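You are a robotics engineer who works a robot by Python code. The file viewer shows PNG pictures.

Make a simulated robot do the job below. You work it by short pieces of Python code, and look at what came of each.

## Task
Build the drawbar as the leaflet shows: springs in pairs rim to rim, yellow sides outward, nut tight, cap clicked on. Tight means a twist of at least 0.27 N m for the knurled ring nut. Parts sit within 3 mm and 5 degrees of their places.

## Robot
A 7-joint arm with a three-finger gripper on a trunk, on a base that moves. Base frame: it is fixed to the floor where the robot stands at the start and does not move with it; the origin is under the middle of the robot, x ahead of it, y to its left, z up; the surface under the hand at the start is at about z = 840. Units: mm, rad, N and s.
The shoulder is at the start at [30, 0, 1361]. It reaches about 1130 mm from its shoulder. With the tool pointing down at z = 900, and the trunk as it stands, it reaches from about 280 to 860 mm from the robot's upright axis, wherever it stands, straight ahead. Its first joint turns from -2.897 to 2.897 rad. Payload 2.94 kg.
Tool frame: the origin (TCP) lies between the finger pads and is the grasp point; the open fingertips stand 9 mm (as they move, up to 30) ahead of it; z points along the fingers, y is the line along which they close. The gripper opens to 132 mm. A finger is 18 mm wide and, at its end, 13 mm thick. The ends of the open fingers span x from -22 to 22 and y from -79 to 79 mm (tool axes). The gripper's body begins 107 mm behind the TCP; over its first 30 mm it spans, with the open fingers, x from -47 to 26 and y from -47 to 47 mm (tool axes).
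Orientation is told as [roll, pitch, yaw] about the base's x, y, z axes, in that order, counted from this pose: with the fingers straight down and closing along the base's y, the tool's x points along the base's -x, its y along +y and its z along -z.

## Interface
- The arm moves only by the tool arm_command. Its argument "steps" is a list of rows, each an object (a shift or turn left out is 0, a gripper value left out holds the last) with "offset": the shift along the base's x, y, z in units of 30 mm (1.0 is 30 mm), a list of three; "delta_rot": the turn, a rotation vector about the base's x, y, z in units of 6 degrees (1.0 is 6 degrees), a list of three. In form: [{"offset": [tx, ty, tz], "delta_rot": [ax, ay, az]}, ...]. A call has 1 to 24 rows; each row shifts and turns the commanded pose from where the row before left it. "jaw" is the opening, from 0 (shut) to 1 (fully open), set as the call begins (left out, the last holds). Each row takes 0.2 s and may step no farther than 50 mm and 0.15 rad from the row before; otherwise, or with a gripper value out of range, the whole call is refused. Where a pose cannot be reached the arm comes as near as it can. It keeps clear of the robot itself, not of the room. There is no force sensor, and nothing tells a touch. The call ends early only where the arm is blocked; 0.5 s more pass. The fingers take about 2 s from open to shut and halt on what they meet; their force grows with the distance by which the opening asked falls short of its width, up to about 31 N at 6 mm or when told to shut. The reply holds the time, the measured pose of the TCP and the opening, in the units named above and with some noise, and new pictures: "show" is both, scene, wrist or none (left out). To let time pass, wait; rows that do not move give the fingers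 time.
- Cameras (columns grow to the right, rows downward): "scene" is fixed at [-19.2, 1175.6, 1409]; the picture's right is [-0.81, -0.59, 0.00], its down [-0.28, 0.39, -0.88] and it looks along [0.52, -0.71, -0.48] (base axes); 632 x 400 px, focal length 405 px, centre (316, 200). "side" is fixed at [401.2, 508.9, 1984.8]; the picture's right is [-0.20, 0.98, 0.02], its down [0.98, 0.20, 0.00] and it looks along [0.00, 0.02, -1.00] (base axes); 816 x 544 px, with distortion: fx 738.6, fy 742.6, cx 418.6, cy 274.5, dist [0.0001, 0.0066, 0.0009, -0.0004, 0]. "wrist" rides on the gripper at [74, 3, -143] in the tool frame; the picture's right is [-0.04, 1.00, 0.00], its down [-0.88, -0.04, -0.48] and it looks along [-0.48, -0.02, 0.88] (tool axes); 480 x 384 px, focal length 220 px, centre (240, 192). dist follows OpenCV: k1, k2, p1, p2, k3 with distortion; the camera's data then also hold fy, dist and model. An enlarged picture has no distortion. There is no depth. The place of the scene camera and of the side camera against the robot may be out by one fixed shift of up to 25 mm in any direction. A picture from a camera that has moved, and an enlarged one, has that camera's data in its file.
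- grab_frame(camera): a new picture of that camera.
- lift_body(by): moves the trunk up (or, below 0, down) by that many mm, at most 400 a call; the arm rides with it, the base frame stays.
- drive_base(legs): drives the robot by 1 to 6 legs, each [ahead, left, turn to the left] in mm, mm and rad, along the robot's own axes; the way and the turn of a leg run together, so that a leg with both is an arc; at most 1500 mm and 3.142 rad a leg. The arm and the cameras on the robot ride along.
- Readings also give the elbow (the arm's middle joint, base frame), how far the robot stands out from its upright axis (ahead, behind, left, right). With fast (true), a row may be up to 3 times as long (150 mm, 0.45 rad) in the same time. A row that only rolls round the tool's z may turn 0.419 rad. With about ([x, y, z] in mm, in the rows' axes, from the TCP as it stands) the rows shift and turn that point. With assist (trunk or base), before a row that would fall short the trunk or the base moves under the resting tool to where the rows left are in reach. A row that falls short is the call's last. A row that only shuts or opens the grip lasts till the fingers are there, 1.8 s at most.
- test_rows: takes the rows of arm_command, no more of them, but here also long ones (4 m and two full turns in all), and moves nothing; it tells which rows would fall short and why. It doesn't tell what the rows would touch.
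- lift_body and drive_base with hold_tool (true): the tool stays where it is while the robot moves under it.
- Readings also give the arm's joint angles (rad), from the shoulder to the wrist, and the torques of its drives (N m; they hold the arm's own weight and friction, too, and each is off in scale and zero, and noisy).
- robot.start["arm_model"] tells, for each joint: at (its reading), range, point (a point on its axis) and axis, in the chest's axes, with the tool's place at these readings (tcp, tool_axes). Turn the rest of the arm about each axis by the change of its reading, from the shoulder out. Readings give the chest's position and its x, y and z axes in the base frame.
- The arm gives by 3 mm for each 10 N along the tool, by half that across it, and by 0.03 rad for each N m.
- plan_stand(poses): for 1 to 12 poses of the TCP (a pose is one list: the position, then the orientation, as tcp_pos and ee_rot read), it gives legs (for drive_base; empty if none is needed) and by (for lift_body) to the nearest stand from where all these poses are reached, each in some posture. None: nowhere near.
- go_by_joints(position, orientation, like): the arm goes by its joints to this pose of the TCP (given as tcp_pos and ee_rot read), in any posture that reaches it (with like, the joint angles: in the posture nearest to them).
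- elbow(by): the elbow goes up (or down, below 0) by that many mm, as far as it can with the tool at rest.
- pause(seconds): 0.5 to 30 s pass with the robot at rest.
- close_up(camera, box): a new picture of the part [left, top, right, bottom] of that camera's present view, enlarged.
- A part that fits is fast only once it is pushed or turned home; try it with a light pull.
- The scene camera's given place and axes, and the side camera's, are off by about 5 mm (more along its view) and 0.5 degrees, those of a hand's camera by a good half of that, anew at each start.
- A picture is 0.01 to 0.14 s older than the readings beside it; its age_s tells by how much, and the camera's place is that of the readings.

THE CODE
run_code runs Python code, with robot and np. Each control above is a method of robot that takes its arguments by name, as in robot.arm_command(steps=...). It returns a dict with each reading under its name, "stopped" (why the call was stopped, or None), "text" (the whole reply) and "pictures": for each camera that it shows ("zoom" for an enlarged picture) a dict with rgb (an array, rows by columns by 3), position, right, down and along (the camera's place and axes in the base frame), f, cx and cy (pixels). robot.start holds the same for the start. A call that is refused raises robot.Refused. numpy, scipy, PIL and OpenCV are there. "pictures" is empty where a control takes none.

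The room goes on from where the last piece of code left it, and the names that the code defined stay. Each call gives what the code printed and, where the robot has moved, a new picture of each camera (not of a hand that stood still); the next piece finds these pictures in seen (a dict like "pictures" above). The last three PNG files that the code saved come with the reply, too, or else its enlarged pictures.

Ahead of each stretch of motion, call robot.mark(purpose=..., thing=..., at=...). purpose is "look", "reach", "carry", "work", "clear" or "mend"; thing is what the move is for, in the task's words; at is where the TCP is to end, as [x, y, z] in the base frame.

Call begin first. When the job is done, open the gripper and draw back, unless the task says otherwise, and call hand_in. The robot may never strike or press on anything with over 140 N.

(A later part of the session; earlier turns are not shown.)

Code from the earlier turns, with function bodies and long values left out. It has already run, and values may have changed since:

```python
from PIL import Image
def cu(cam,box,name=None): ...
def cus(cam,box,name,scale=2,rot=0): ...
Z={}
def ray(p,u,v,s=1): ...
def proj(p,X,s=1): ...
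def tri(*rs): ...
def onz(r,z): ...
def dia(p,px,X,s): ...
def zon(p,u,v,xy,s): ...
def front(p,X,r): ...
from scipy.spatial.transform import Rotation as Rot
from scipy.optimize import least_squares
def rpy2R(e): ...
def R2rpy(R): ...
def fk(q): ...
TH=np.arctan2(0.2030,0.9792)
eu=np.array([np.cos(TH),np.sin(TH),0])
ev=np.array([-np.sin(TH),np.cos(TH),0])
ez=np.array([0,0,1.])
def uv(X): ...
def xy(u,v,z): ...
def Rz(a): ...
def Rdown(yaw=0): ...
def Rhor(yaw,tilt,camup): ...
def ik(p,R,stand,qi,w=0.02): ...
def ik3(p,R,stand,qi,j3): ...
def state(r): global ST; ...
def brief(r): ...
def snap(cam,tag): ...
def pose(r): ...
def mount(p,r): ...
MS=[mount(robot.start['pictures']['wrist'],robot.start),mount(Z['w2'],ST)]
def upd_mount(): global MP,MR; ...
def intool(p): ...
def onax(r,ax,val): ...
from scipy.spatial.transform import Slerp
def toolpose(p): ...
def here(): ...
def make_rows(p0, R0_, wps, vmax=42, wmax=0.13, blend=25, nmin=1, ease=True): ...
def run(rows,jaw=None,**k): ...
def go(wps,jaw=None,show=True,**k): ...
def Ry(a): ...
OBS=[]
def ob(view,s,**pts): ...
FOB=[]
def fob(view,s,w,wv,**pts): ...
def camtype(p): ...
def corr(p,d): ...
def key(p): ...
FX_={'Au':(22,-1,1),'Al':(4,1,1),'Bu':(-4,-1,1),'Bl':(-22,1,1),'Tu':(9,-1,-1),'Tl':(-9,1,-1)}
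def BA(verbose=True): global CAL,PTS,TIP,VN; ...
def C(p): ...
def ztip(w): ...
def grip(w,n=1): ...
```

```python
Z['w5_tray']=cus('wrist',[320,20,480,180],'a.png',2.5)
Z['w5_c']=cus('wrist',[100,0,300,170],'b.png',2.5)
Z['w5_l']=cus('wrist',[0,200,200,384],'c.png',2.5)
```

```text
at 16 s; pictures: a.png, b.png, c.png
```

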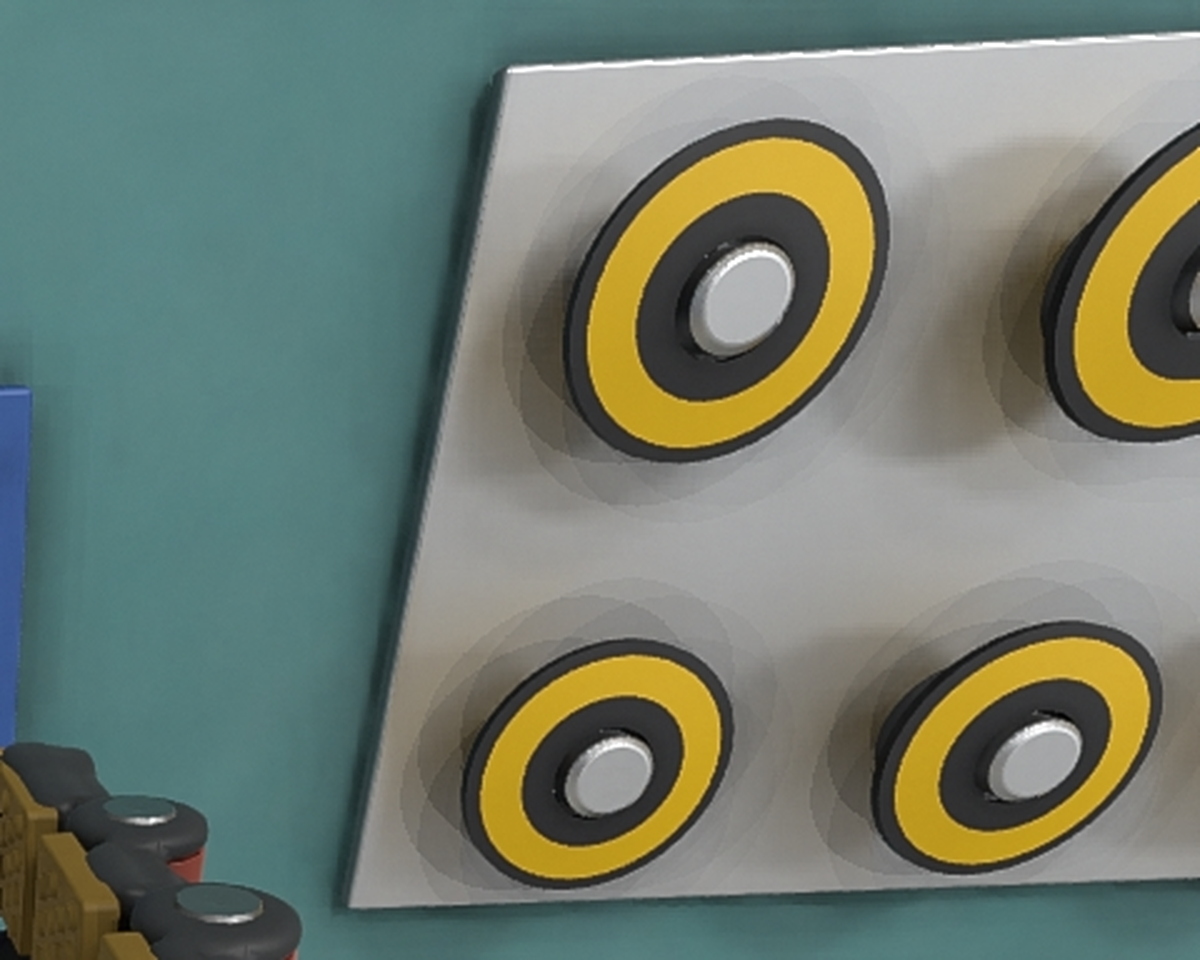

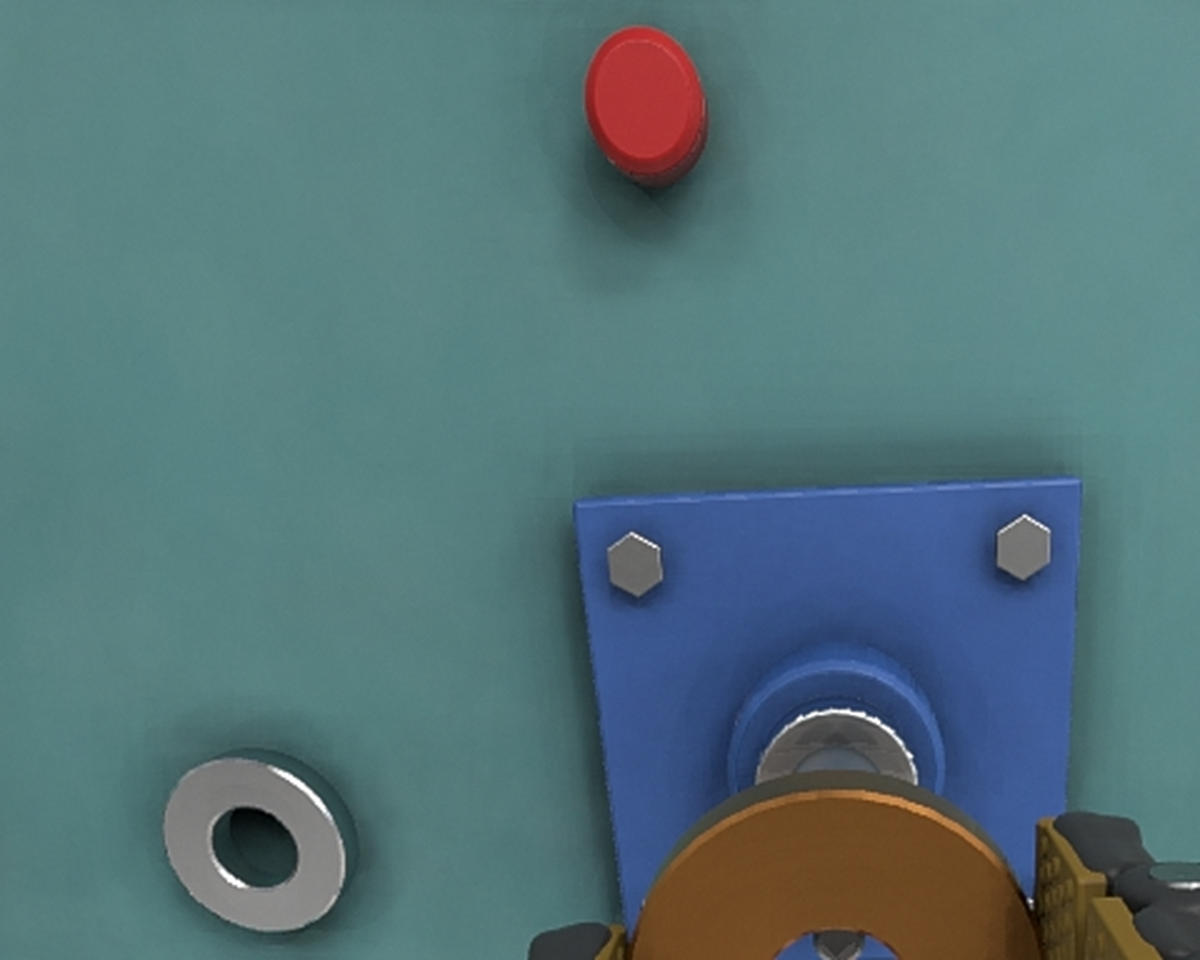

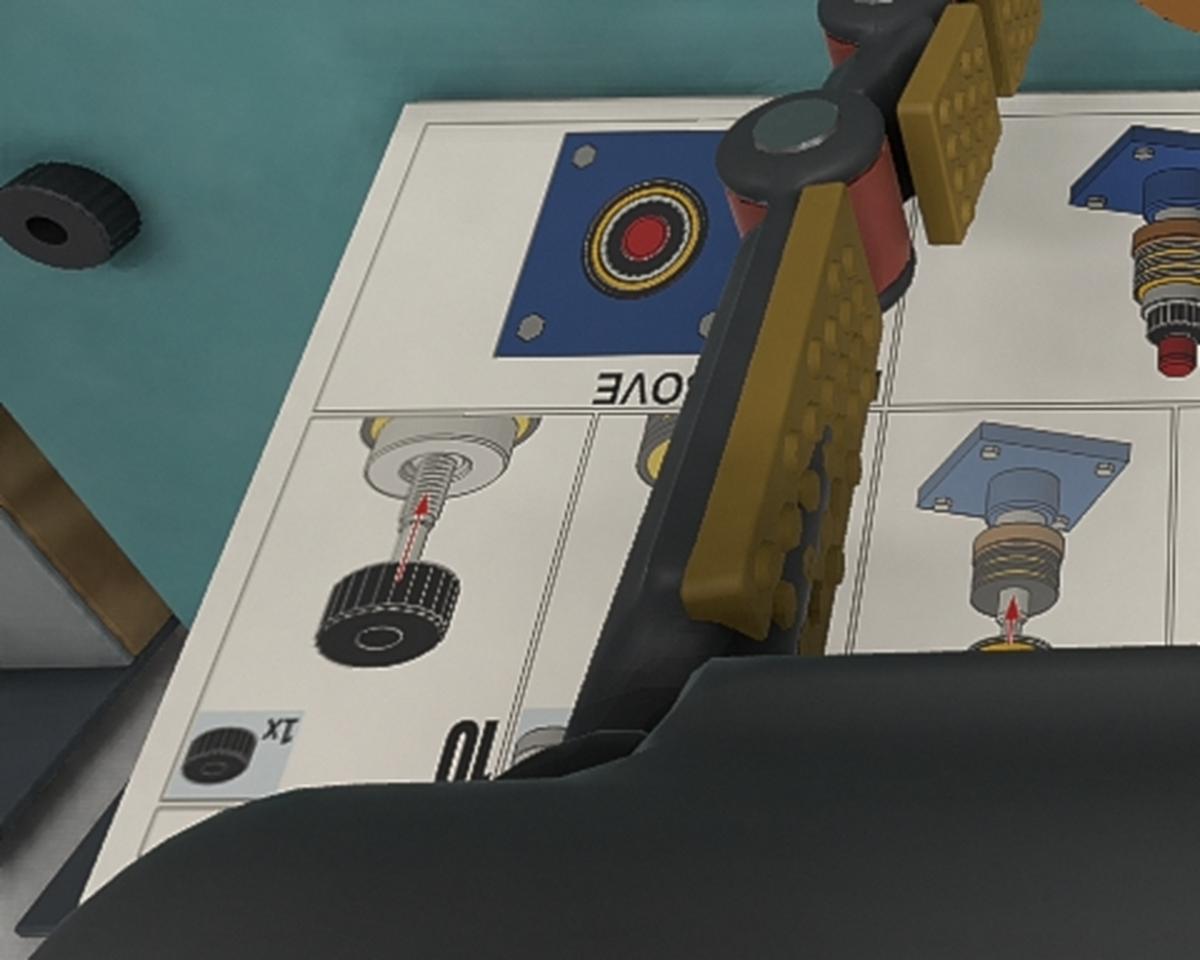

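```python
ob('w5',2.5,b_nr=(346,74),b_nl=(863,52),bar=(616,576))
ob('w5_tray',2.5,nr=(745,298),fr=(611,776),fm=(1038,758),c_nr=(506,68),c_fr=(349,907))
ob('w5_c',2.5,cap=(644,99),steel=(254,847)); ob('w5_l',2.5,nut=(46,230))
import inspect
def extra(X):
    b=np.array([X[k] for k in('b_nl','b_nr','b_fl','b_fr')]);pg=np.array([X[k] for k in('nr','nm','nl','fr','fm','fl')]);c=np.array([X[k] for k in('c_nl','c_nr','c_fl','c_fr')])
    return list((b[:,2]-b[:,2].mean())/0.1)+list((pg[:,2]-pg[:,2].mean())/0.1)+list((c[:,2]-c[:,2].mean())/0.2)+list((X['bar'][:2]-b[:,:2].mean(0))/0.1)
def BA(verbose=True):
    global CAL,PTS,TIP,VN
    names=sorted({o[1] for o in OBS}); ws=sorted({o[5] for o in FOB})
    keys=sorted({key(Z[o[0]]) for o in OBS if camtype(Z[o[0]])=='wrist'}|{key(Z[o[6]]) for o in FOB})
    x0=[np.zeros(18),np.zeros(2),np.array([9 if w>130 else 25 for w in ws],float),np.zeros(6*len(keys))]
    for n in names:
        rs=[ray(Z[o[0]],*o[2:5]) for o in OBS if o[1]==n]; x0.append(tri(*rs)[0])
    x0=np.concatenate(x0); CT={v:camtype(Z[v]) for v in {o[0] for o in OBS+FOB}}
    def un(x):
        C={'wrist':x[0:6],'scene':x[6:12],'side':x[12:18]};e,g=x[18:20];i=20
        T=dict(zip(ws,x[i:i+len(ws)]));i+=len(ws)
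        V={k:x[i+6*j:i+6*j+6] for j,k in enumerate(keys)};i+=6*len(keys)
        return C,e,g,T,V,{n:x[i+3*j:i+3*j+3] for j,n in enumerate(names)}
    def f(x,det=False):
        C,e,g,T,V,X=un(x);res=[];cache={};tc={}
        def cam(v):
            if v not in cache:
                p=Z[v];c=CT[v]
                cache[v]=corr(corr(p,V[key(p)]),C[c]) if c=='wrist' else corr(p,C[c])
            return cache[v]
        for v,n,u,w_,s in OBS:
            d=(proj(cam(v),X[n],s)-[u,w_]);res+=list(d/(0.5*s))
            if det and np.abs(d).max()>1.2*s: print('  ',v,n,d)
        for v,n,u,w_,s,w,wv in FOB:
            a,b,c=FX_[n]
            if wv not in tc: tc[wv]=toolpose(corr(Z[wv],V[key(Z[wv])]))
            t,R=tc[wv]
            d=proj(cam(v),t+R@[a+b*e,c*(w/2+g),T[w]],s)-[u,w_];res+=list(d/(1.2*s))
            if det and np.abs(d).max()>1.2*s: print('  ',v,n,d)
        res+=list(C['wrist']/[3,3,5,5,5,5])+list(C['scene']/[15,15,15,9,9,9])+list(C['side']/[15,15,15,9,9,9])+[e/0.3,g/0.5,(T[132]-8.7)/0.7]+extra(X)
        for k in keys: res+=list(V[k]/[.4,.4,.4,1,1,1])
        return np.array(res)
    s=least_squares(f,x0);f(s.x,verbose)
    CAL,e,g,TIP,VN,PTS=un(s.x);cov=np.linalg.inv(s.jac.T@s.jac);sd_=un(np.sqrt(np.diag(cov)))
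    if verbose:
        print('rms',np.sqrt(np.mean(s.fun**2)),'e,g',e,g,'tip',TIP)
        for k in CAL: print(k,CAL[k],sd_[0][k])
        for n in names: print(n,PTS[n],sd_[5][n],uv(PTS[n]))
        print(np.array([VN[k] for k in keys]))
print(np.array([m[0] for m in MS]));upd_mount()
BA()
# circle fitting
from scipy.ndimage import map_coordinates,gaussian_filter
def basis(n):
    n=n/np.linalg.norm(n);a=np.cross(n,[0.31,0.9,0.1]);a/=np.linalg.norm(a);return a,np.cross(n,a)
def circ(c,n,r,ang):
    a,b=basis(np.array(n,float));return c+r*(np.outer(np.cos(ang),a)+np.outer(np.sin(ang),b))
from PIL import ImageDraw
def draw(p,items,name,s=2.5):
    im=Image.fromarray(p['rgb']);im=im.resize((int(im.width*s),int(im.height*s)),Image.LANCZOS);d=ImageDraw.Draw(im)
    for pts,col in items:
        for u,v in proj(p,pts,s): d.ellipse([u-1,v-1,u+1,v+1],fill=col)
    im.save(name)
A=np.linspace(0,2*np.pi,72,endpoint=False)
def fitc(p,pts,s,n,r):
    # centre of a circle with known normal and radius from clicked points
    rs=[ray(p,u,v,s) for u,v in pts]; n=np.array(n,float)
    def f(c):
        return [np.linalg.norm(o+d*((c-o)@n)/(d@n)-c)-r for o,d in rs]
    o,d=ray(p,*np.mean(pts,0),s); return least_squares(f,o+d*170).x
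w=C(Z['w5']);t,R=toolpose(Z['w5'])
for zt in (19,20,21):
    h=onax((R.T@(w['position']-t),R.T@ray(w,614,651,2.5)[1]),2,zt); H=t+R@h
    print('hole tool',h,'world',H,'outer dia',np.linalg.norm(onz(ray(w,339,630,2.5),H[2]-0.8)-onz(ray(w,893,630,2.5),H[2]-0.8)),'inner',np.linalg.norm(onz(ray(w,519,650,2.5),H[2]-0.8)-onz(ray(w,709,650,2.5),H[2]-0.8)))
print('bar from this view',onz(ray(w,616,576,2.5),PTS['bar'][2]))
```

```text
[[  73.59    2.56 -142.76]
 [  74.57    2.46 -143.26]
 [  73.95    4.42 -141.56]
 [  74.56    2.95 -141.44]
 [  73.95    2.6  -142.63]]
   w1_bar bar [2.84 0.02]
   sc_g Tu [-4.19  1.51]
   sc_3 Tu [-3.14 -1.68]
rms 0.6062686321483001 e,g 0.06196452564061726 0.24185080016913363 tip {80: np.float64(26.028451046362964), 132: np.float64(8.495896138277573)}
wrist [-0.78 -1.23  5.96 -3.03  1.3   0.93] [0.21 0.39 0.79 1.18 1.06 0.94]
scene [ 7.16 14.9  17.02  5.57  2.92 -0.46] [1.5  1.65 1.69 1.35 1.33 1.26]
side [-11.2    0.74  13.73   5.6    2.58  -0.5 ] [1.27 1.47 1.47 1.32 1.13 1.16]
b_fl [550.71 589.48 854.52] [0.5  0.45 0.96] [658.9  465.42 854.52]
b_fr [567.55 507.27 854.53] [0.47 0.38 0.96] [658.7  381.5  854.53]
b_nl [468.31 572.57 854.54] [0.46 0.42 0.96] [574.79 465.59 854.54]
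b_nr [485.25 490.28 854.57] [0.42 0.35 0.95] [574.67 381.57 854.57]
bar [518.04 539.83 970.33] [0.44 0.37 0.92] [616.83 423.43 970.33]
bronze [474.18 177.26 851.4 ] [0.41 0.35 0.94] [500.29  77.31 851.4 ]
c_fl [499.79 944.15 844.18] [0.79 0.96 1.09] [681.04 823.03 844.18]
c_fr [552.26 690.84 844.32] [0.6  0.59 1.09] [681.   564.35 844.32]
c_nl [334.83 909.93 844.31] [0.76 0.92 1.1 ] [512.57 823.01 844.31]
c_nr [387.41 656.6  844.15] [0.52 0.54 1.07] [512.63 564.29 844.15]
cap [405.15 484.56 854.29] [0.43 0.38 0.98] [495.08 392.22 854.29]
fl [469.2  897.69 869.02] [0.74 0.88 1.05] [641.66 783.75 869.02]
fm [487.32 809.43 869.01] [0.65 0.74 1.05] [641.49 693.66 869.01]
fr [505.68 721.33 869.01] [0.58 0.62 1.05] [641.57 603.66 869.01]
nl [381.23 879.52 869.01] [0.72 0.86 1.05] [551.84 783.82 869.01]
nm [399.44 791.21 868.99] [0.64 0.72 1.05] [551.73 693.65 868.99]
nr [417.57 703.27 868.97] [0.55 0.59 1.05] [551.63 603.86 868.97]
nut [774.46 171.31 853.47] [0.67 0.55 1.04] [793.11  10.53 853.47]
steel [565.51 403.35 850.54] [0.45 0.33 0.94] [635.61 280.16 850.54]
[[-0.48  0.08  0.08 -0.22 -0.6   0.09]
 [ 0.24 -0.08  0.35  0.17  0.1   1.15]
 [ 0.43 -0.46 -0.12  1.18  0.01 -1.82]
 [-0.32  0.27 -0.16 -0.76 -0.32 -0.31]
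 [ 0.13  0.24 -0.15 -0.59  0.81  0.86]]
hole tool [ 0.97  0.6  19.  ] world [518.55 539.96 988.76] outer dia 57.332494519125255 inner 19.78907399210924
hole tool [ 0.51  0.59 20.  ] world [519.01 540.04 987.76] outer dia 57.69928963960481 inner 19.915678212630233
hole tool [ 0.06  0.58 21.  ] world [519.46 540.12 986.76] outer dia 58.0660847600843 inner 20.042282433151076
bar from this view [517.7  540.15 970.33]
at 16 s; pictures: none, as the robot has not moved
```

```python
BAR=np.array([517.9,539.9,970.3])
t,R=here()
go([(t+[-1.3,-0.1,-8],Ry(TH)),(t+[-1.3,-0.1,-35],Ry(TH))],vmax=15,blend=4)
Z['w6']=cus('wrist',[180,110,300,206],'a.png',2.5)
Z['sc_6']=cus('scene',[240,165,345,255],'b.png',2)
```

```text
t 17.4 tcp [517.1, 540.2, 972.8] uv [615.99 423.98 972.8 ] rot [-0.003, -0.003, 0.208] w 57.4 stopped None
  q [-0.421, 0.168, 0.534, 1.372, -0.005, 1.059, 0.222] tau [-1.52, -25.91, -24.84, -7.54, 0.2, -0.24, 0.03]
  err [-1.69  0.66 -0.09] [-0.1  -0.33  0.08]
at 17 s; pictures: scene, wrist, side, a.png, b.png
```

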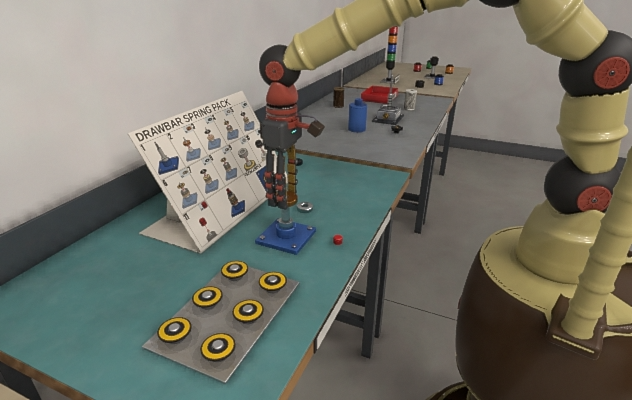

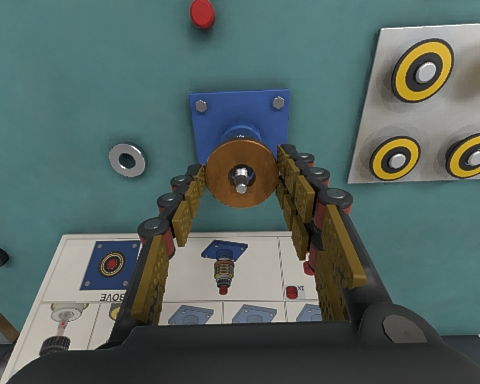

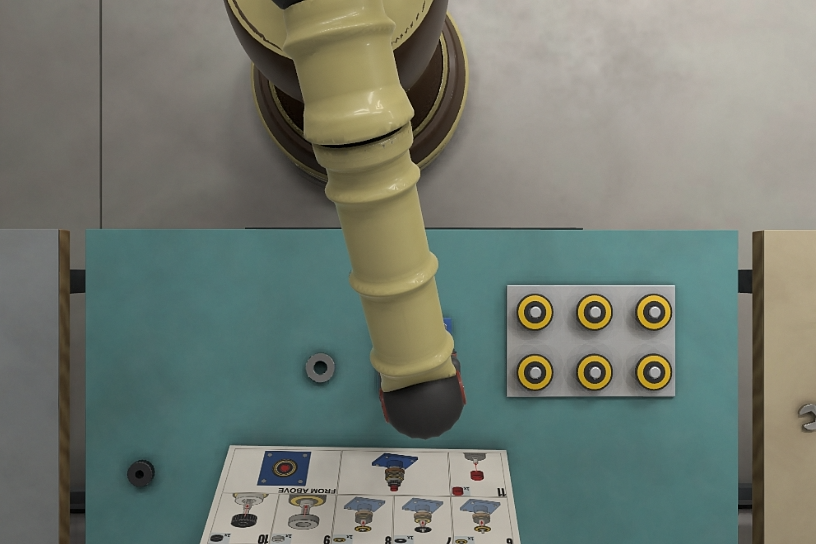

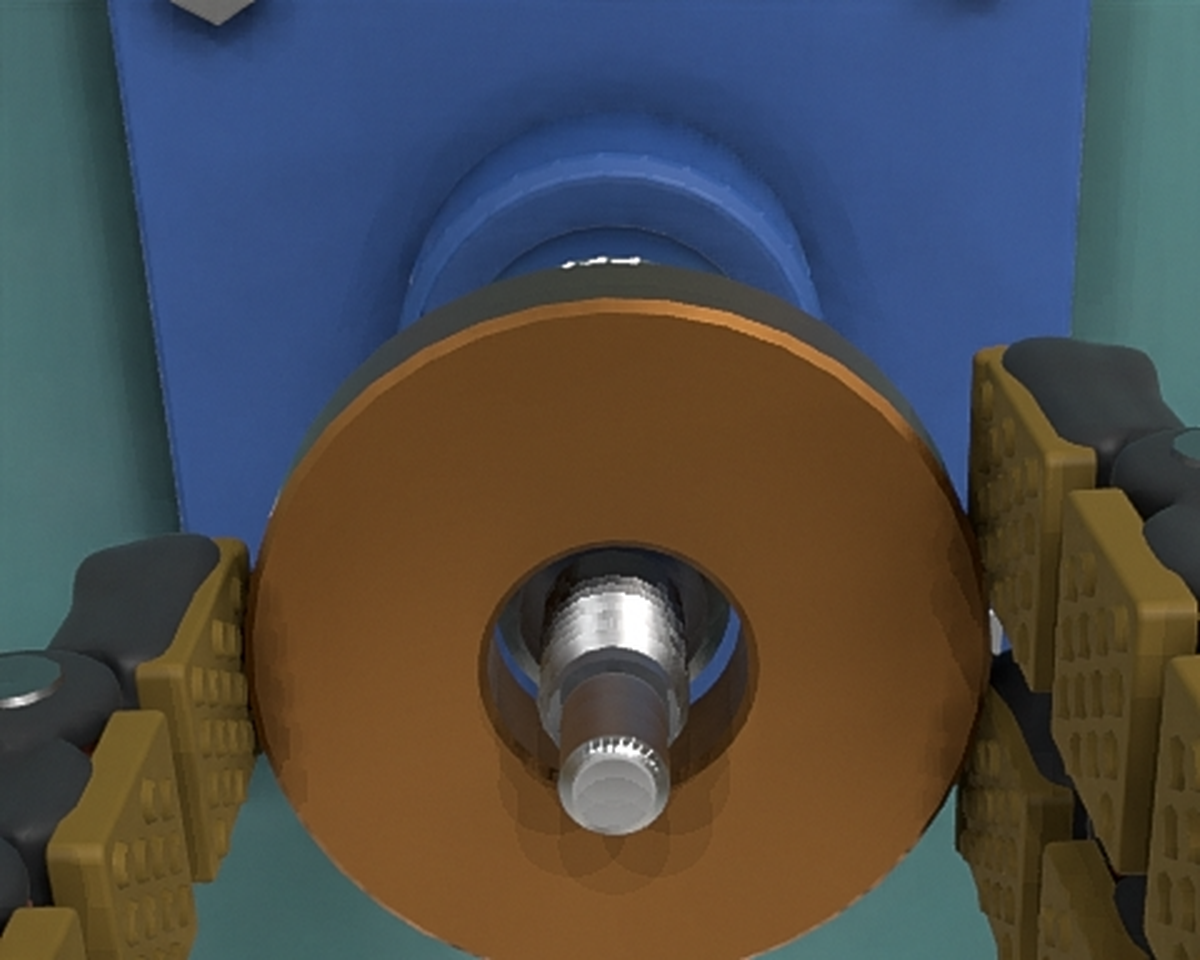

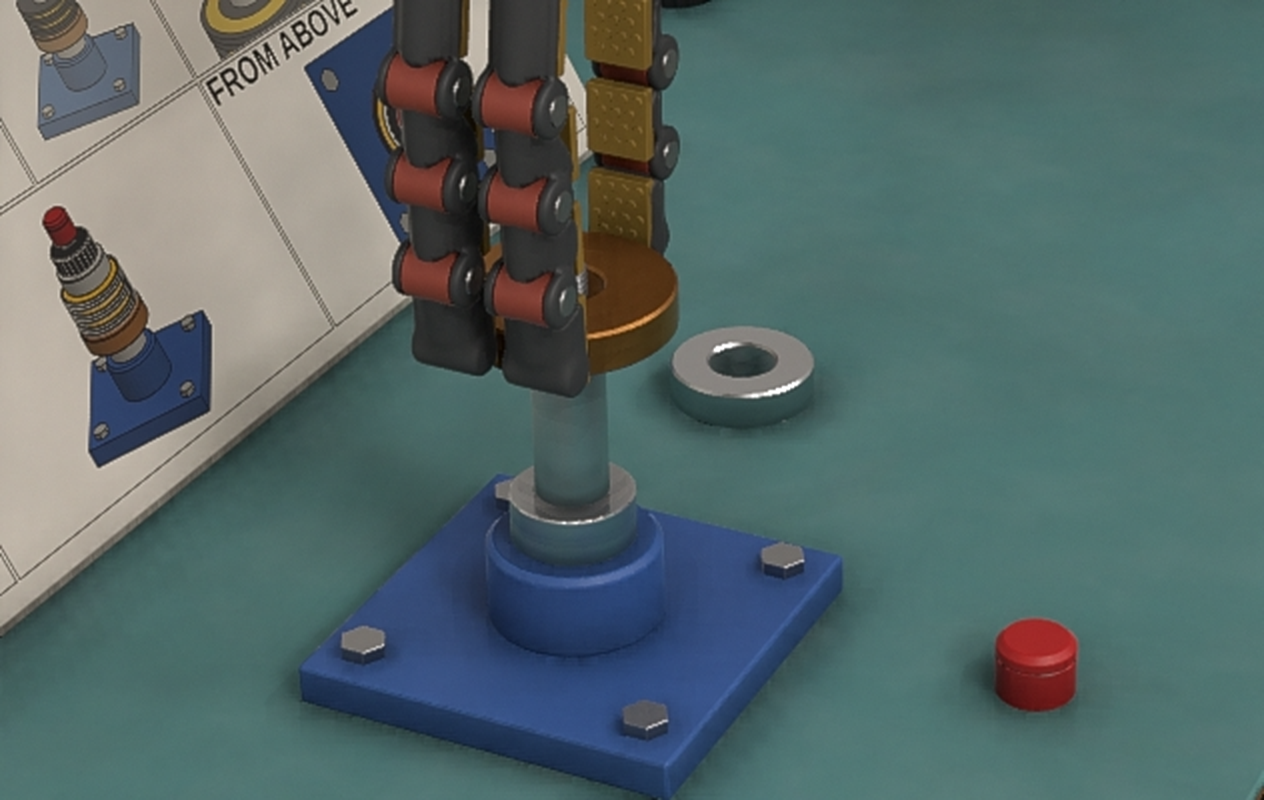

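```python
w=C(Z['w6']);t,R=toolpose(Z['w6'])
h=onax((R.T@(w['position']-t),R.T@ray(w,619,668,2.5)[1]),2,20.5);H=t+R@h
B=onz(ray(w,614,797,2.5),970.3);print(h,H,B,B-H)
ang=np.linspace(0,2*np.pi,60)
draw(w,[(circ(H,R[:,2],10.8,ang),'lime'),(circ(H+0.8*R[:,2],R[:,2],29,ang),'lime'),(circ(H+11*R[:,2],R[:,2],29,ang),'cyan'),(circ(H+10.2*R[:,2],R[:,2],10.2,ang),'cyan'),(circ(B,ez,3,ang),'red'),(circ(np.r_[B[:2],936],ez,10,ang),'red'),(circ(np.r_[B[:2],880],ez,23,ang),'red')],'a.png')
```

```text
[ 0.31  0.58 20.5 ] [516.28 540.63 952.17] [518.05 540.46 970.3 ] [ 1.78 -0.17 18.13]
at 17 s; pictures: a.png
```

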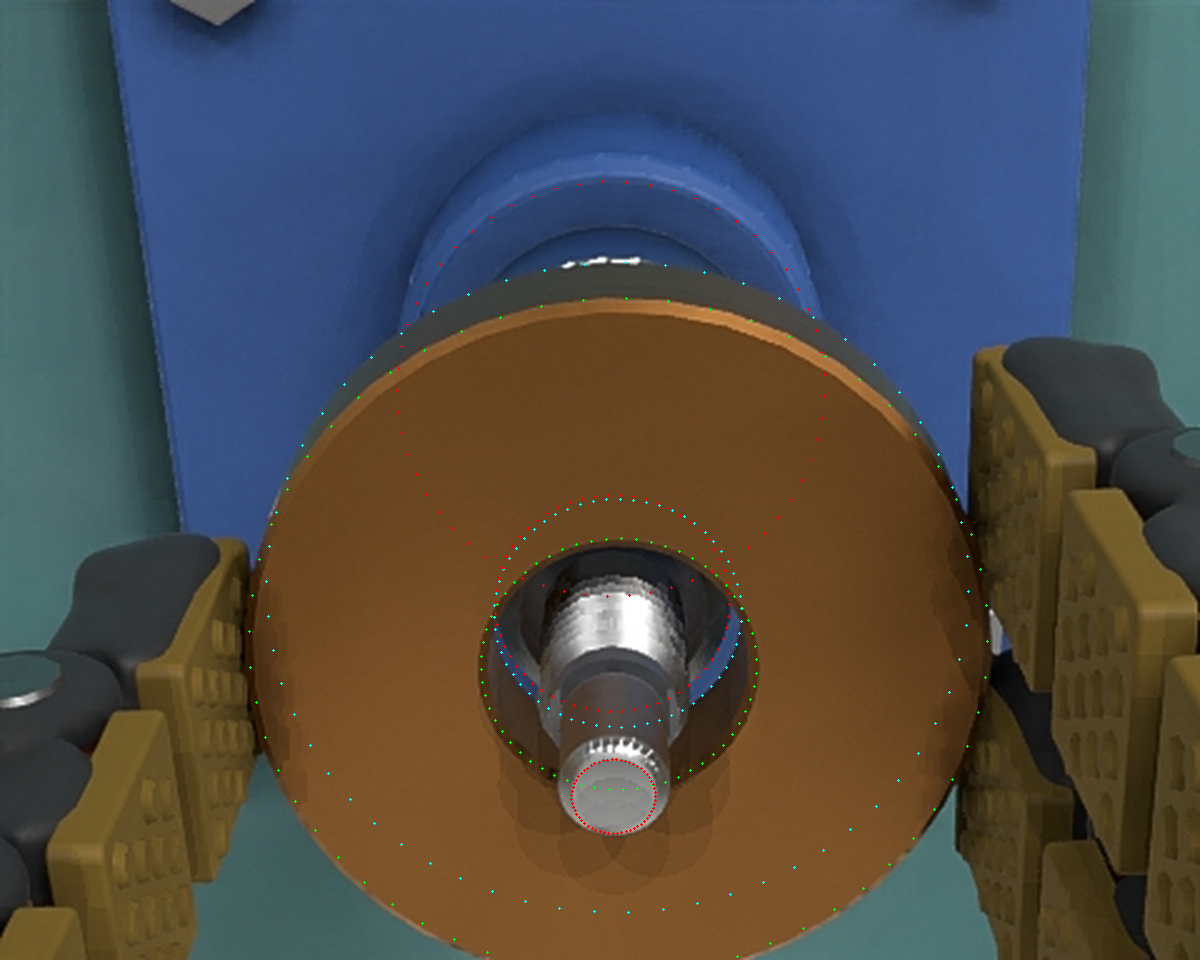

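```python
t,R=here()
go([(t+[1.2,-0.2,-2],Ry(TH)),(t+[1.2,-0.2,-52],Ry(TH))],vmax=9,blend=1)
Z['w7']=cus('wrist',[180,110,300,240],'a.png',2.5)
Z['sc_7']=cus('scene',[240,175,345,255],'b.png',2)
```

```text
t 19.3 tcp [516.6, 540.4, 922.3] uv [615.54 424.28 922.3 ] rot [0.002, -0.003, 0.205] w 57.4 stopped None
  q [-0.417, 0.201, 0.578, 1.389, 0.003, 0.967, 0.215] tau [-2.28, -26.26, -23.61, -5.77, 0.54, -0.06, 0.11]
  err [ 1.08 -0.47  1.55] [ 0.2  -0.08  0.15]
at 19 s; pictures: scene, wrist, side, a.png, b.png
```

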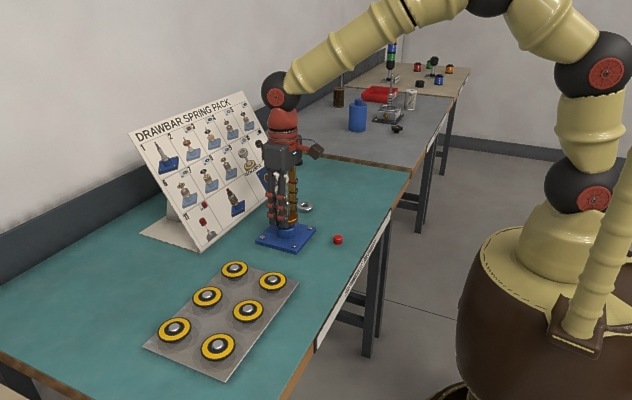

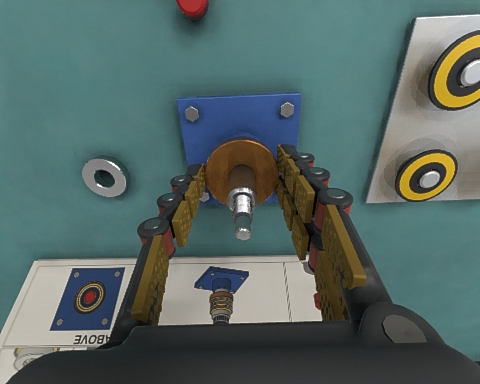

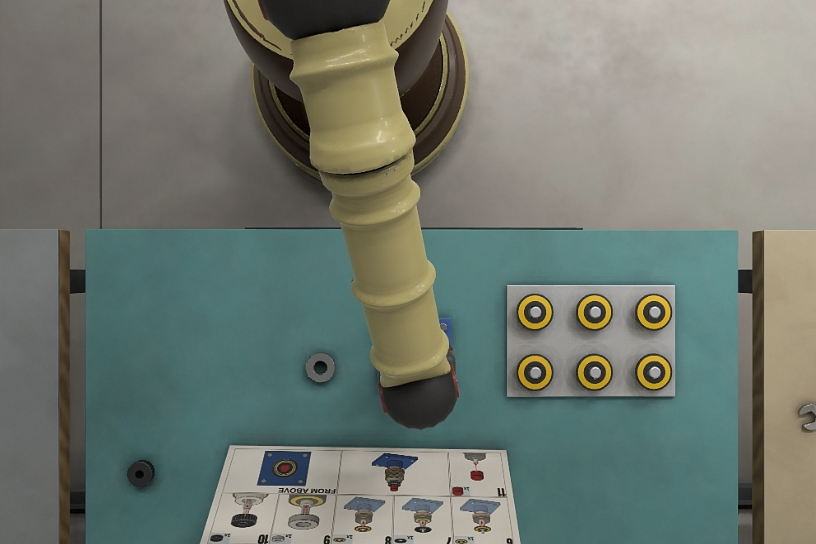

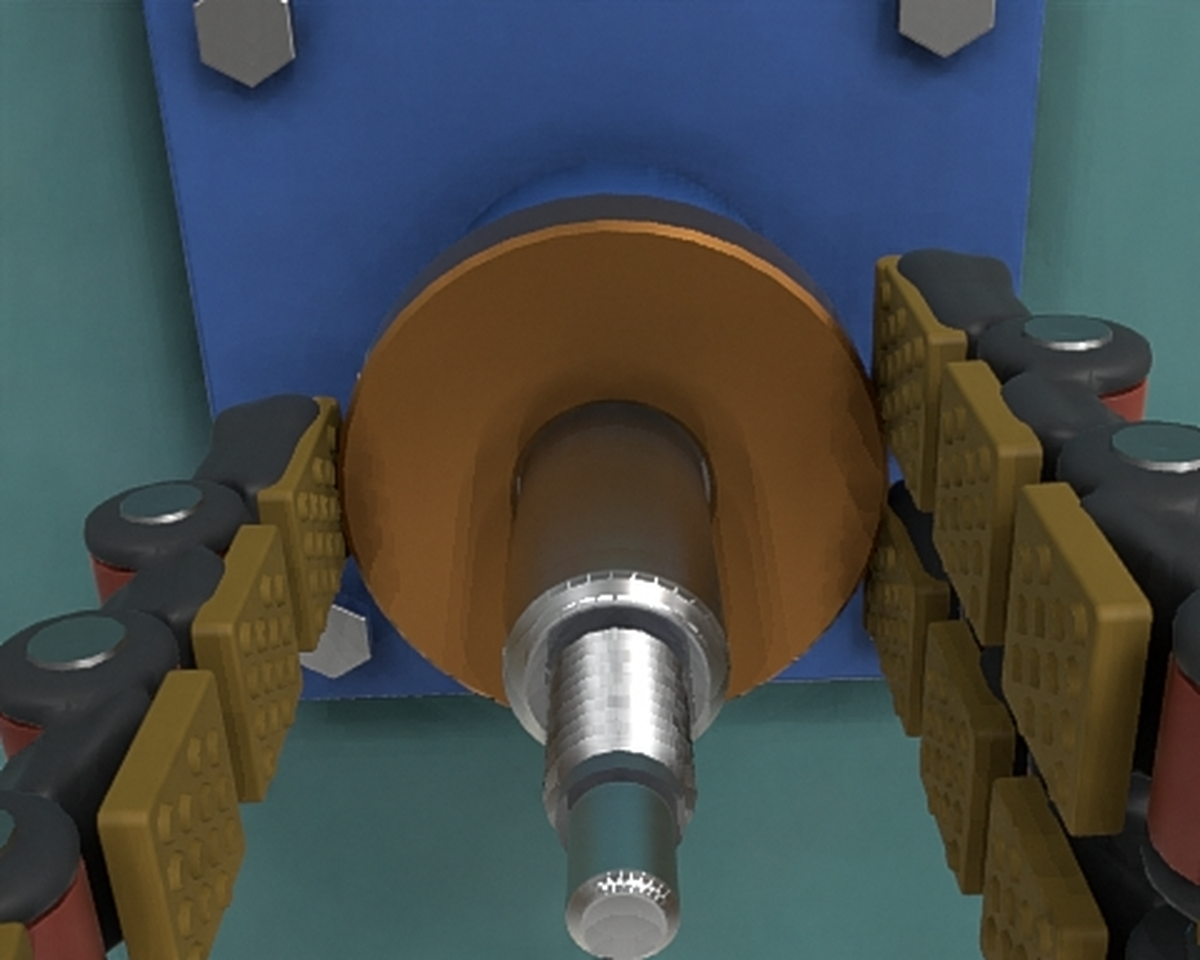

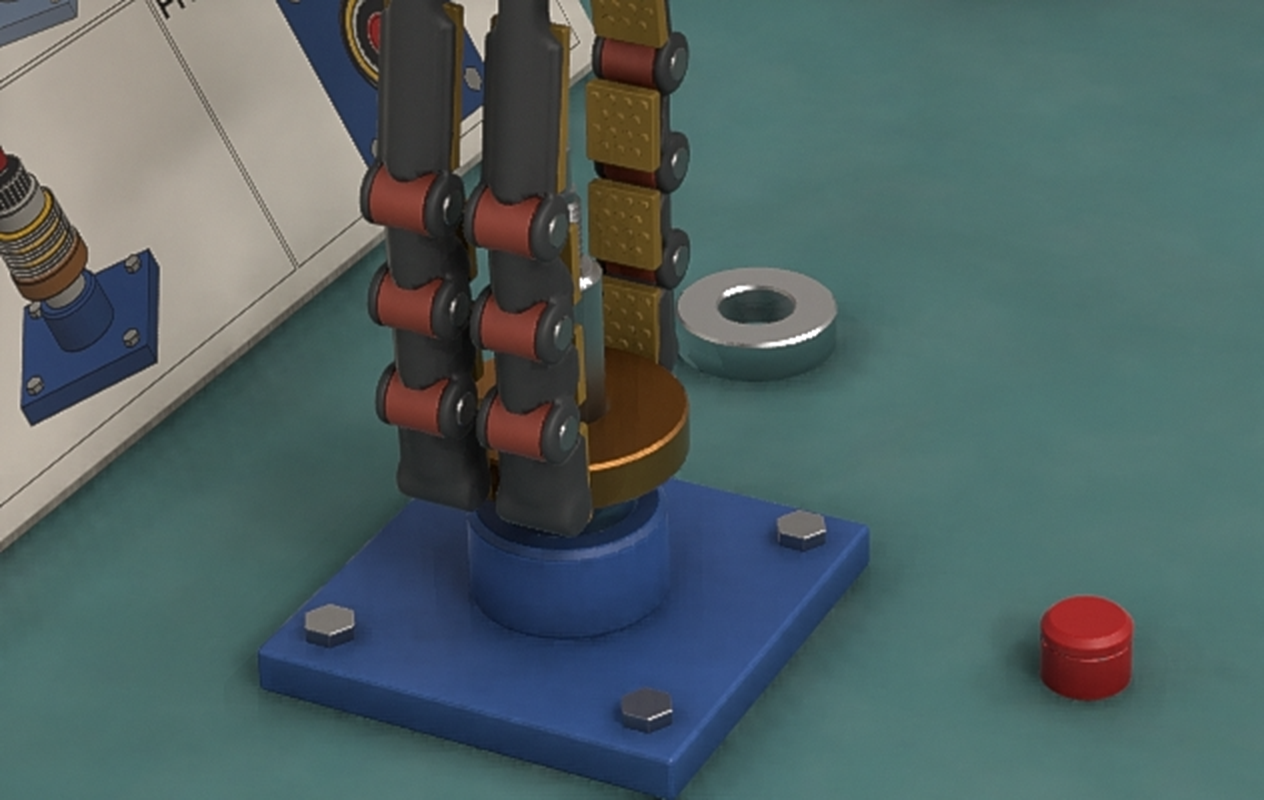

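```python
import cv2
def yellow_edges(p,X):
    # sub-pixel outer and inner edge points of the yellow band near world point X
    im=p['rgb'].astype(float); y=gaussian_filter((im[...,0]+im[...,1])/2-im[...,2],0.6)
    out=[[],[]]
    for a in np.linspace(0,2*np.pi,90,endpoint=False):
        rr=np.linspace(12,30,181); pts=proj(p,X+np.outer(rr,[np.cos(a),np.sin(a),0]))
        if pts.min()<2 or pts[:,0].max()>y.shape[1]-3 or pts[:,1].max()>y.shape[0]-3: continue
        v=map_coordinates(y,[pts[:,1],pts[:,0]],order=1); m=np.median(v[80:100])
        if m<50: continue
        i=90
        while i<180 and v[i]>m/2: i+=1
        j=90
        while j>0 and v[j]>m/2: j-=1
        if i<180: out[0].append(pts[i])
        if j>0: out[1].append(pts[j])
    return [np.array(o) for o in out]
def rays(p,pts):
    d=p['along']+np.outer((pts[:,0]+0.5-p['cx'])/p['f'],p['right'])+np.outer((pts[:,1]+0.5-p['cy'])/p['f'],p['down']);return p['position'],d
def fit_spring(k,views):
    X=PTS[k]-[0,0,5];E=[(C(Z[v]),yellow_edges(C(Z[v]),X)) for v in views]
    def f(x):
        res=[]
        for p,e in E:
            for j in (0,1):
                if len(e[j])==0: continue
                o,d=rays(p,e[j]);P=o+d*((x[2+j]-o[2])/d[:,2])[:,None]
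                res+=list(np.linalg.norm(P[:,:2]-x[:2],axis=1)-x[4+j])
        return np.array(res)
    s=least_squares(f,[X[0],X[1],X[2],X[2],25,17],loss='soft_l1',f_scale=0.3);return s.x,np.std(s.fun)
for k,v in {'nr':['w5_tray','sc_s2','sd_tray'],'fr':['w5_tray','sc_s2','sd_tray'],'nm':['sc_tray','sd_tray'],'nl':['sc_s','sd_tray'],'fm':['w5_tray','sc_tray','sd_tray'],'fl':['sc_tray','sd_tray']}.items():
    print(k,*fit_spring(k,v),PTS[k])
x,_=fit_spring('nl',['sc_s','sd_tray']);c=np.r_[x[:2],x[2]-0.4]
ang=np.linspace(0,2*np.pi,120)
draw(C(Z['sc_s']),[(circ(c,ez,28,ang),'lime'),(circ(c-[0,0,3],ez,28,ang),'red'),(circ(np.r_[c[:2],844.2],ez,15,ang),'cyan')],'a.png',2)
x,_=fit_spring('nr',['sc_s2','sd_tray']);c=np.r_[x[:2],x[2]-0.4];print(c)
draw(C(Z['sc_s2']),[(circ(c,ez,28,ang),'lime'),(circ(c-[0,0,3],ez,28,ang),'red'),(circ(np.r_[c[:2],844.2],ez,15,ang),'cyan')],'b.png',2)
```

```text
nr [417.7  703.16 864.91 865.96  25.04  16.85] 0.11852784573754004 [417.57 703.27 868.97]
fr [505.82 721.34 864.86 865.91  25.05  16.84] 0.16310477639107265 [505.68 721.33 869.01]
nm [399.57 791.29 864.8  865.82  25.1   16.8 ] 0.1169018935724201 [399.44 791.21 868.99]
nl [381.34 879.49 864.76 865.82  25.02  16.89] 0.07194829565893592 [381.23 879.52 869.01]
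fm [487.6  809.47 864.82 865.83  25.1   16.77] 0.1633162563881495 [487.32 809.43 869.01]
fl [469.52 897.62 864.72 865.75  25.1   16.8 ] 0.11548429482874087 [469.2  897.69 869.02]
[417.82 703.11 864.41]
at 19 s; pictures: a.png, b.png
```

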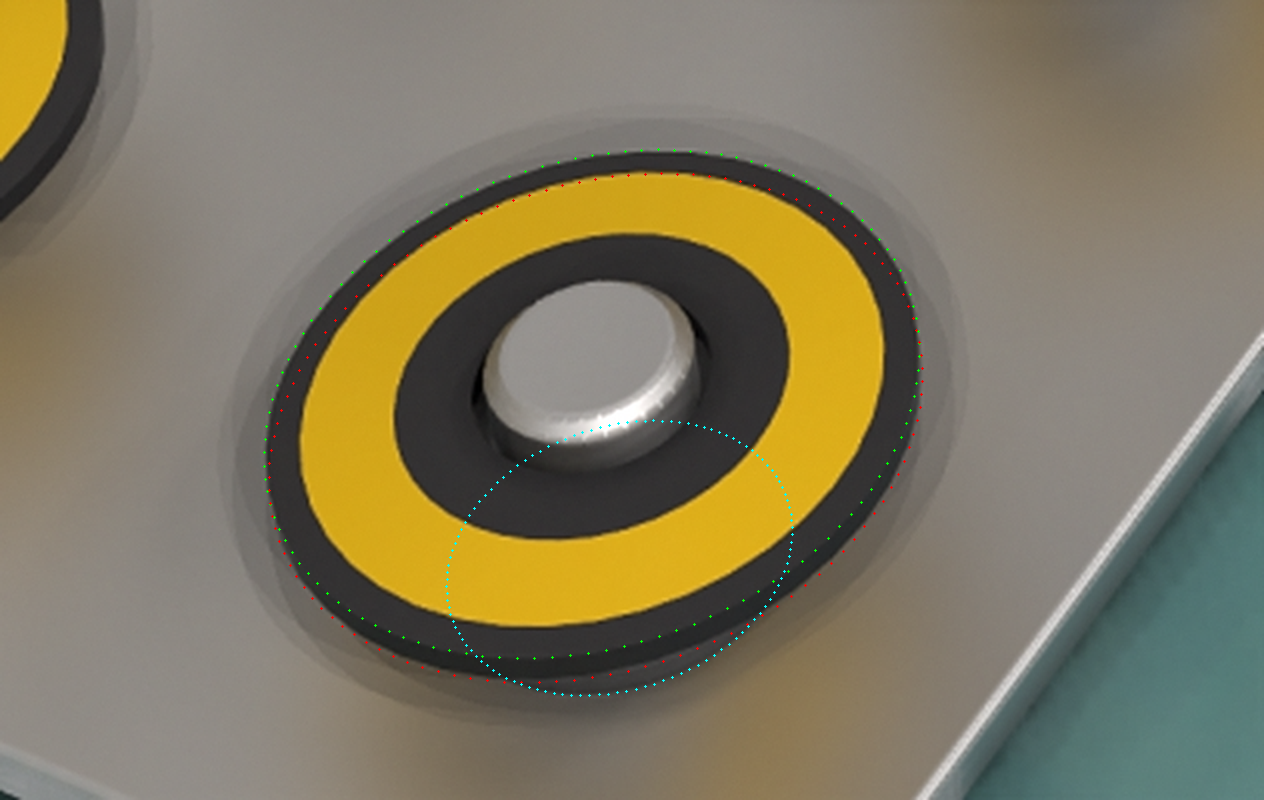

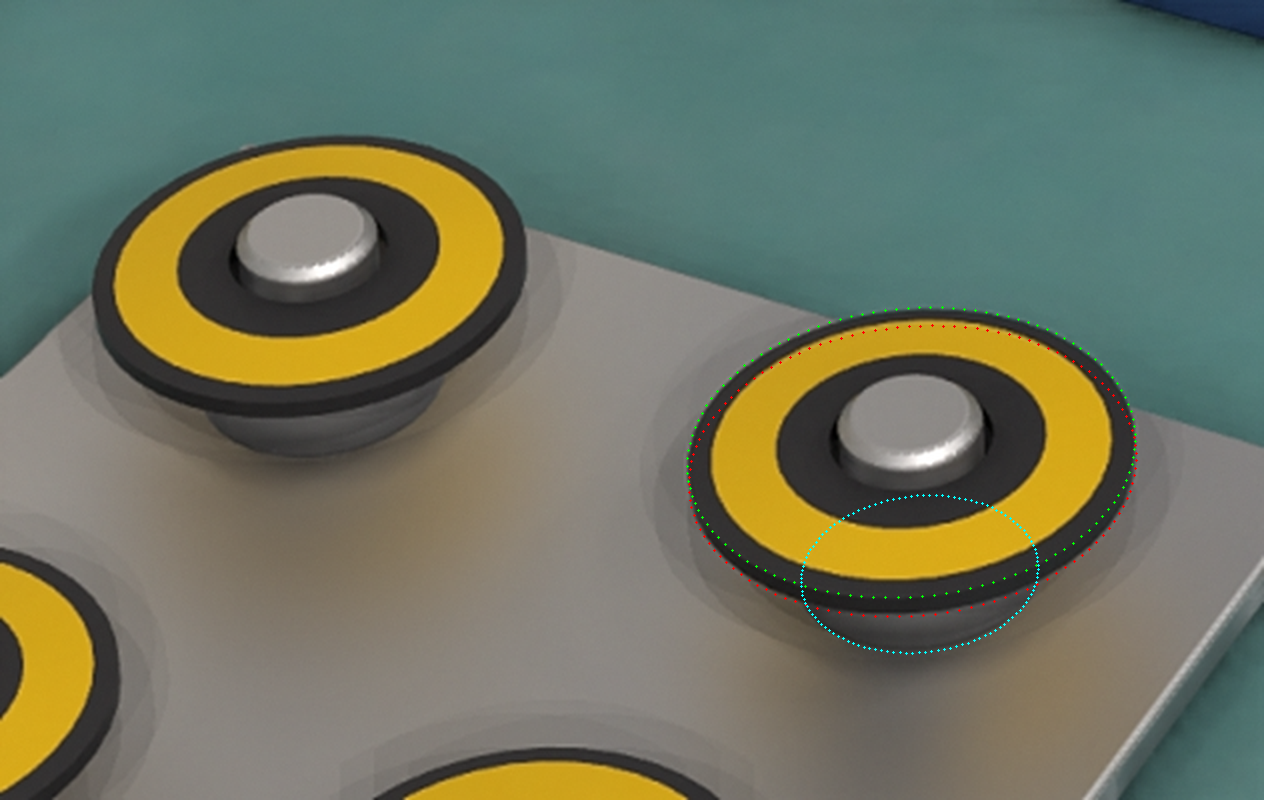

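```python
SP={'nr':[417.7,703.2],'fr':[505.8,721.3],'nm':[399.55,791.3],'nl':[381.3,879.5],'fm':[487.5,809.45],'fl':[469.4,897.65]}
SP={k:np.r_[v,863.2] for k,v in SP.items()}
def chest(): return np.array(ST['chest position']),np.array(ST['chest axes']).T
def FK(q):
    c,Rb=chest();a,b,pts=fk(q);return c+Rb@a,Rb@b,pts@Rb.T+c
print('model check',FK(np.array(ST['joint angles']))[0],ST['tcp_pos'])
def IK(p,R,qi,j3):
    def f(q):
        a,b,_=FK(q); return np.r_[(a-p)/100,Rot.from_matrix(b@R.T).as_rotvec(),0.05*(q[2]-j3)]
    return least_squares(f,np.array(qi,float)).x
def box(x,y,z): return [[a,b,c] for a in x for b in y for c in z]
def hull(w=70):
    P=box([-22,22],[-w/2-13,w/2+13],[29])+box([-26,26],[-w/2-21,w/2+21],[8,-20,-50])+box([-26,26],[-50,50],[-107,-140,-170])+box([-47],[-25,25],[-110,-140,-170])
    P+=box([85],[-15,20],[-130])+box([100],[-15,20],[-157])+box([59],[-15,20],[-144])
    for z,r in ((-185,42),(-215,45),(-245,48),(-268,52)): P+=[[r*np.cos(a),r*np.sin(a),z] for a in np.linspace(0,2*np.pi,12,endpoint=False)]
    return np.array(P,float)
def clear(p,R,w=70):
    P=p+hull(w)@R.T;U=np.stack([P@eu,P@ev,P[:,2]],1)
    du=np.maximum(423-U[:,0],0);dz=U[:,2]-840
    dt=np.where(du>0,np.hypot(du,np.maximum(dz,0)),dz)
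    db=np.hypot(np.maximum(np.linalg.norm(P[:,:2]-BAR[:2],axis=1)-10,0),np.maximum(P[:,2]-971,0))
    dl=(758+np.maximum(U[:,2]-840,0)*0.5-U[:,0])
    return round(dt.min()),round(db.min()),round(dl.min())
TILT=np.radians(9);DG=np.array([6.5,0,20.])
def hpick(k,yaw=0,up=0):
    R=Rhor(yaw,TILT,False);return SP[k]-R@DG+[0,0,up],R
qa=IK(np.r_[BAR[:2],1015],Ry(TH),ST['joint angles'],0.5)
p,R=hpick('nr',0,40);qb=IK(p,R,[-1.13,0.32,0.9,1.78,0.94,-1.41,-0.11],1.1);print(qa,qb,p,R2rpy(R))
for s in np.linspace(0,1,11):
    a,b,_=FK(qa+(qb-qa)*s);print(round(s,1),uv(a),b[:,2]@eu,clear(a,b))
print(clear(*hpick('nr')))
Rp=Rhor(-0.5,-TILT,True);pp=np.r_[BAR[:2],990]-Rp@DG
qc=IK(pp,Rp,[-0.88,0.1,1.2,1.49,1.18,-1.5,2.81],1.2);print(qc)
for zz in (990,950,935,928):
    pz=np.r_[BAR[:2],zz]-Rp@DG;print(zz,IK(pz,Rp,qc,1.2),clear(pz,Rp,56))
```

```text
model check [512.7  538.28 925.78] [516.6, 540.4, 922.3]
[-0.42  0.17  0.5   1.32  0.    1.15  0.22] [-1.11 -0.    1.1   1.71  0.98 -1.22 -0.28] [399.35 699.4  912.75] [ 0.   -1.41  0.2 ]
0.0 [ 616.71  423.53 1015.  ] -1.4556800360820842e-05 (146, 45, 192)
0.1 [631.56 493.17 980.43] 0.1279917565034045 (104, 5, 152)
0.2 [639.64 555.99 953.89] 0.24974083557242469 (71, 57, 125)
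0.3 [642.21 608.28 933.83] 0.3680028808581363 (47, 103, 109)
0.4 [640.21 647.48 918.69] 0.48418291249922824 (30, 133, 102)
0.5 [634.16 672.19 907.28] 0.5976262977942977 (18, 150, 103)
0.6 [624.02 682.13 899.1 ] 0.7055953561779365 (11, 166, 111)
0.7 [609.42 678.09 894.44] 0.803762480435189 (10, 176, 127)
0.8 [589.77 661.8  894.28] 0.8869592730334553 (14, 169, 153)
0.9 [564.47 635.91 899.97] 0.9499082800793028 (18, 149, 182)
1.0 [533.01 603.77 912.75] 0.9877379786070208 (33, 132, 223)
(6, 132, 203)
[-0.86  0.03  1.2   1.51  1.14 -1.56  2.77]
990 [-0.86  0.03  1.2   1.51  1.14 -1.56  2.77] (62, 33, 172)
950 [-0.86  0.14  1.2   1.47  1.14 -1.59  2.84] (23, 32, 152)
935 [-0.86  0.18  1.2   1.45  1.14 -1.6   2.86] (8, 32, 144)
928 [-0.86  0.2   1.2   1.45  1.14 -1.61  2.87] (3, 32, 141)
at 19 s; pictures: none, as the robot has not moved
```

```python
def slerp(Ra,Rb,s): return Slerp([0,1],Rot.from_matrix([Ra,Rb]))([s])[0].as_matrix()
def roll(R,a): return R@Rot.from_rotvec([0,0,a]).as_matrix()
def longrows(p,R,wps):
    rows=[]
    for q,S in wps:
        rows.append({'offset':((q-p)/30).tolist(),'delta_rot':(Rot.from_matrix(S@R.T).as_rotvec()/np.radians(6)).tolist()});p,R=q,S
    return rows
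t,R=here()
for yaw in (0,-0.15):
    p1,R1=hpick('nr',yaw,0)
    Rp=Rhor(-0.35,-TILT,True)
    def flipR(s): return roll(slerp(R1,roll(Rp,np.pi),s),-np.pi*s)
    wps=[(np.r_[t[:2],1012],R),(xy(575,540,1015),slerp(R,R1,0.5)),(p1+[0,0,75],R1),(p1,R1),(p1+[0,0,70],R1),(xy(545,550,1000),flipR(0.5)),(np.r_[BAR[:2],1000]-Rp@DG,Rp),(np.r_[BAR[:2],935]-Rp@DG,Rp)]
    r=robot.test_rows(steps=longrows(t,R,wps));print(yaw,r['text'])
    for j3 in (0.5,0.8,1.1): print(IK(p1,R1,[-1.1,0.3,0.9,1.7,-2.2,1.3,2.9],j3))
```

```text
0 every row is in reach
[-1.11  0.51  0.5   2.06 -2.22  1.37  3.08]
[-1.11  0.32  0.8   1.87 -2.2   1.32  3.02]
[-1.11  0.11  1.1   1.67 -2.18  1.26  2.93]
-0.15 every row is in reach
[-1.17  0.53  0.5   1.96 -2.    1.35  3.  ]
[-1.17  0.34  0.8   1.77 -1.98  1.32  2.93]
[-1.17  0.15  1.1   1.57 -1.96  1.28  2.84]
at 19 s; pictures: scene, wrist, side
```

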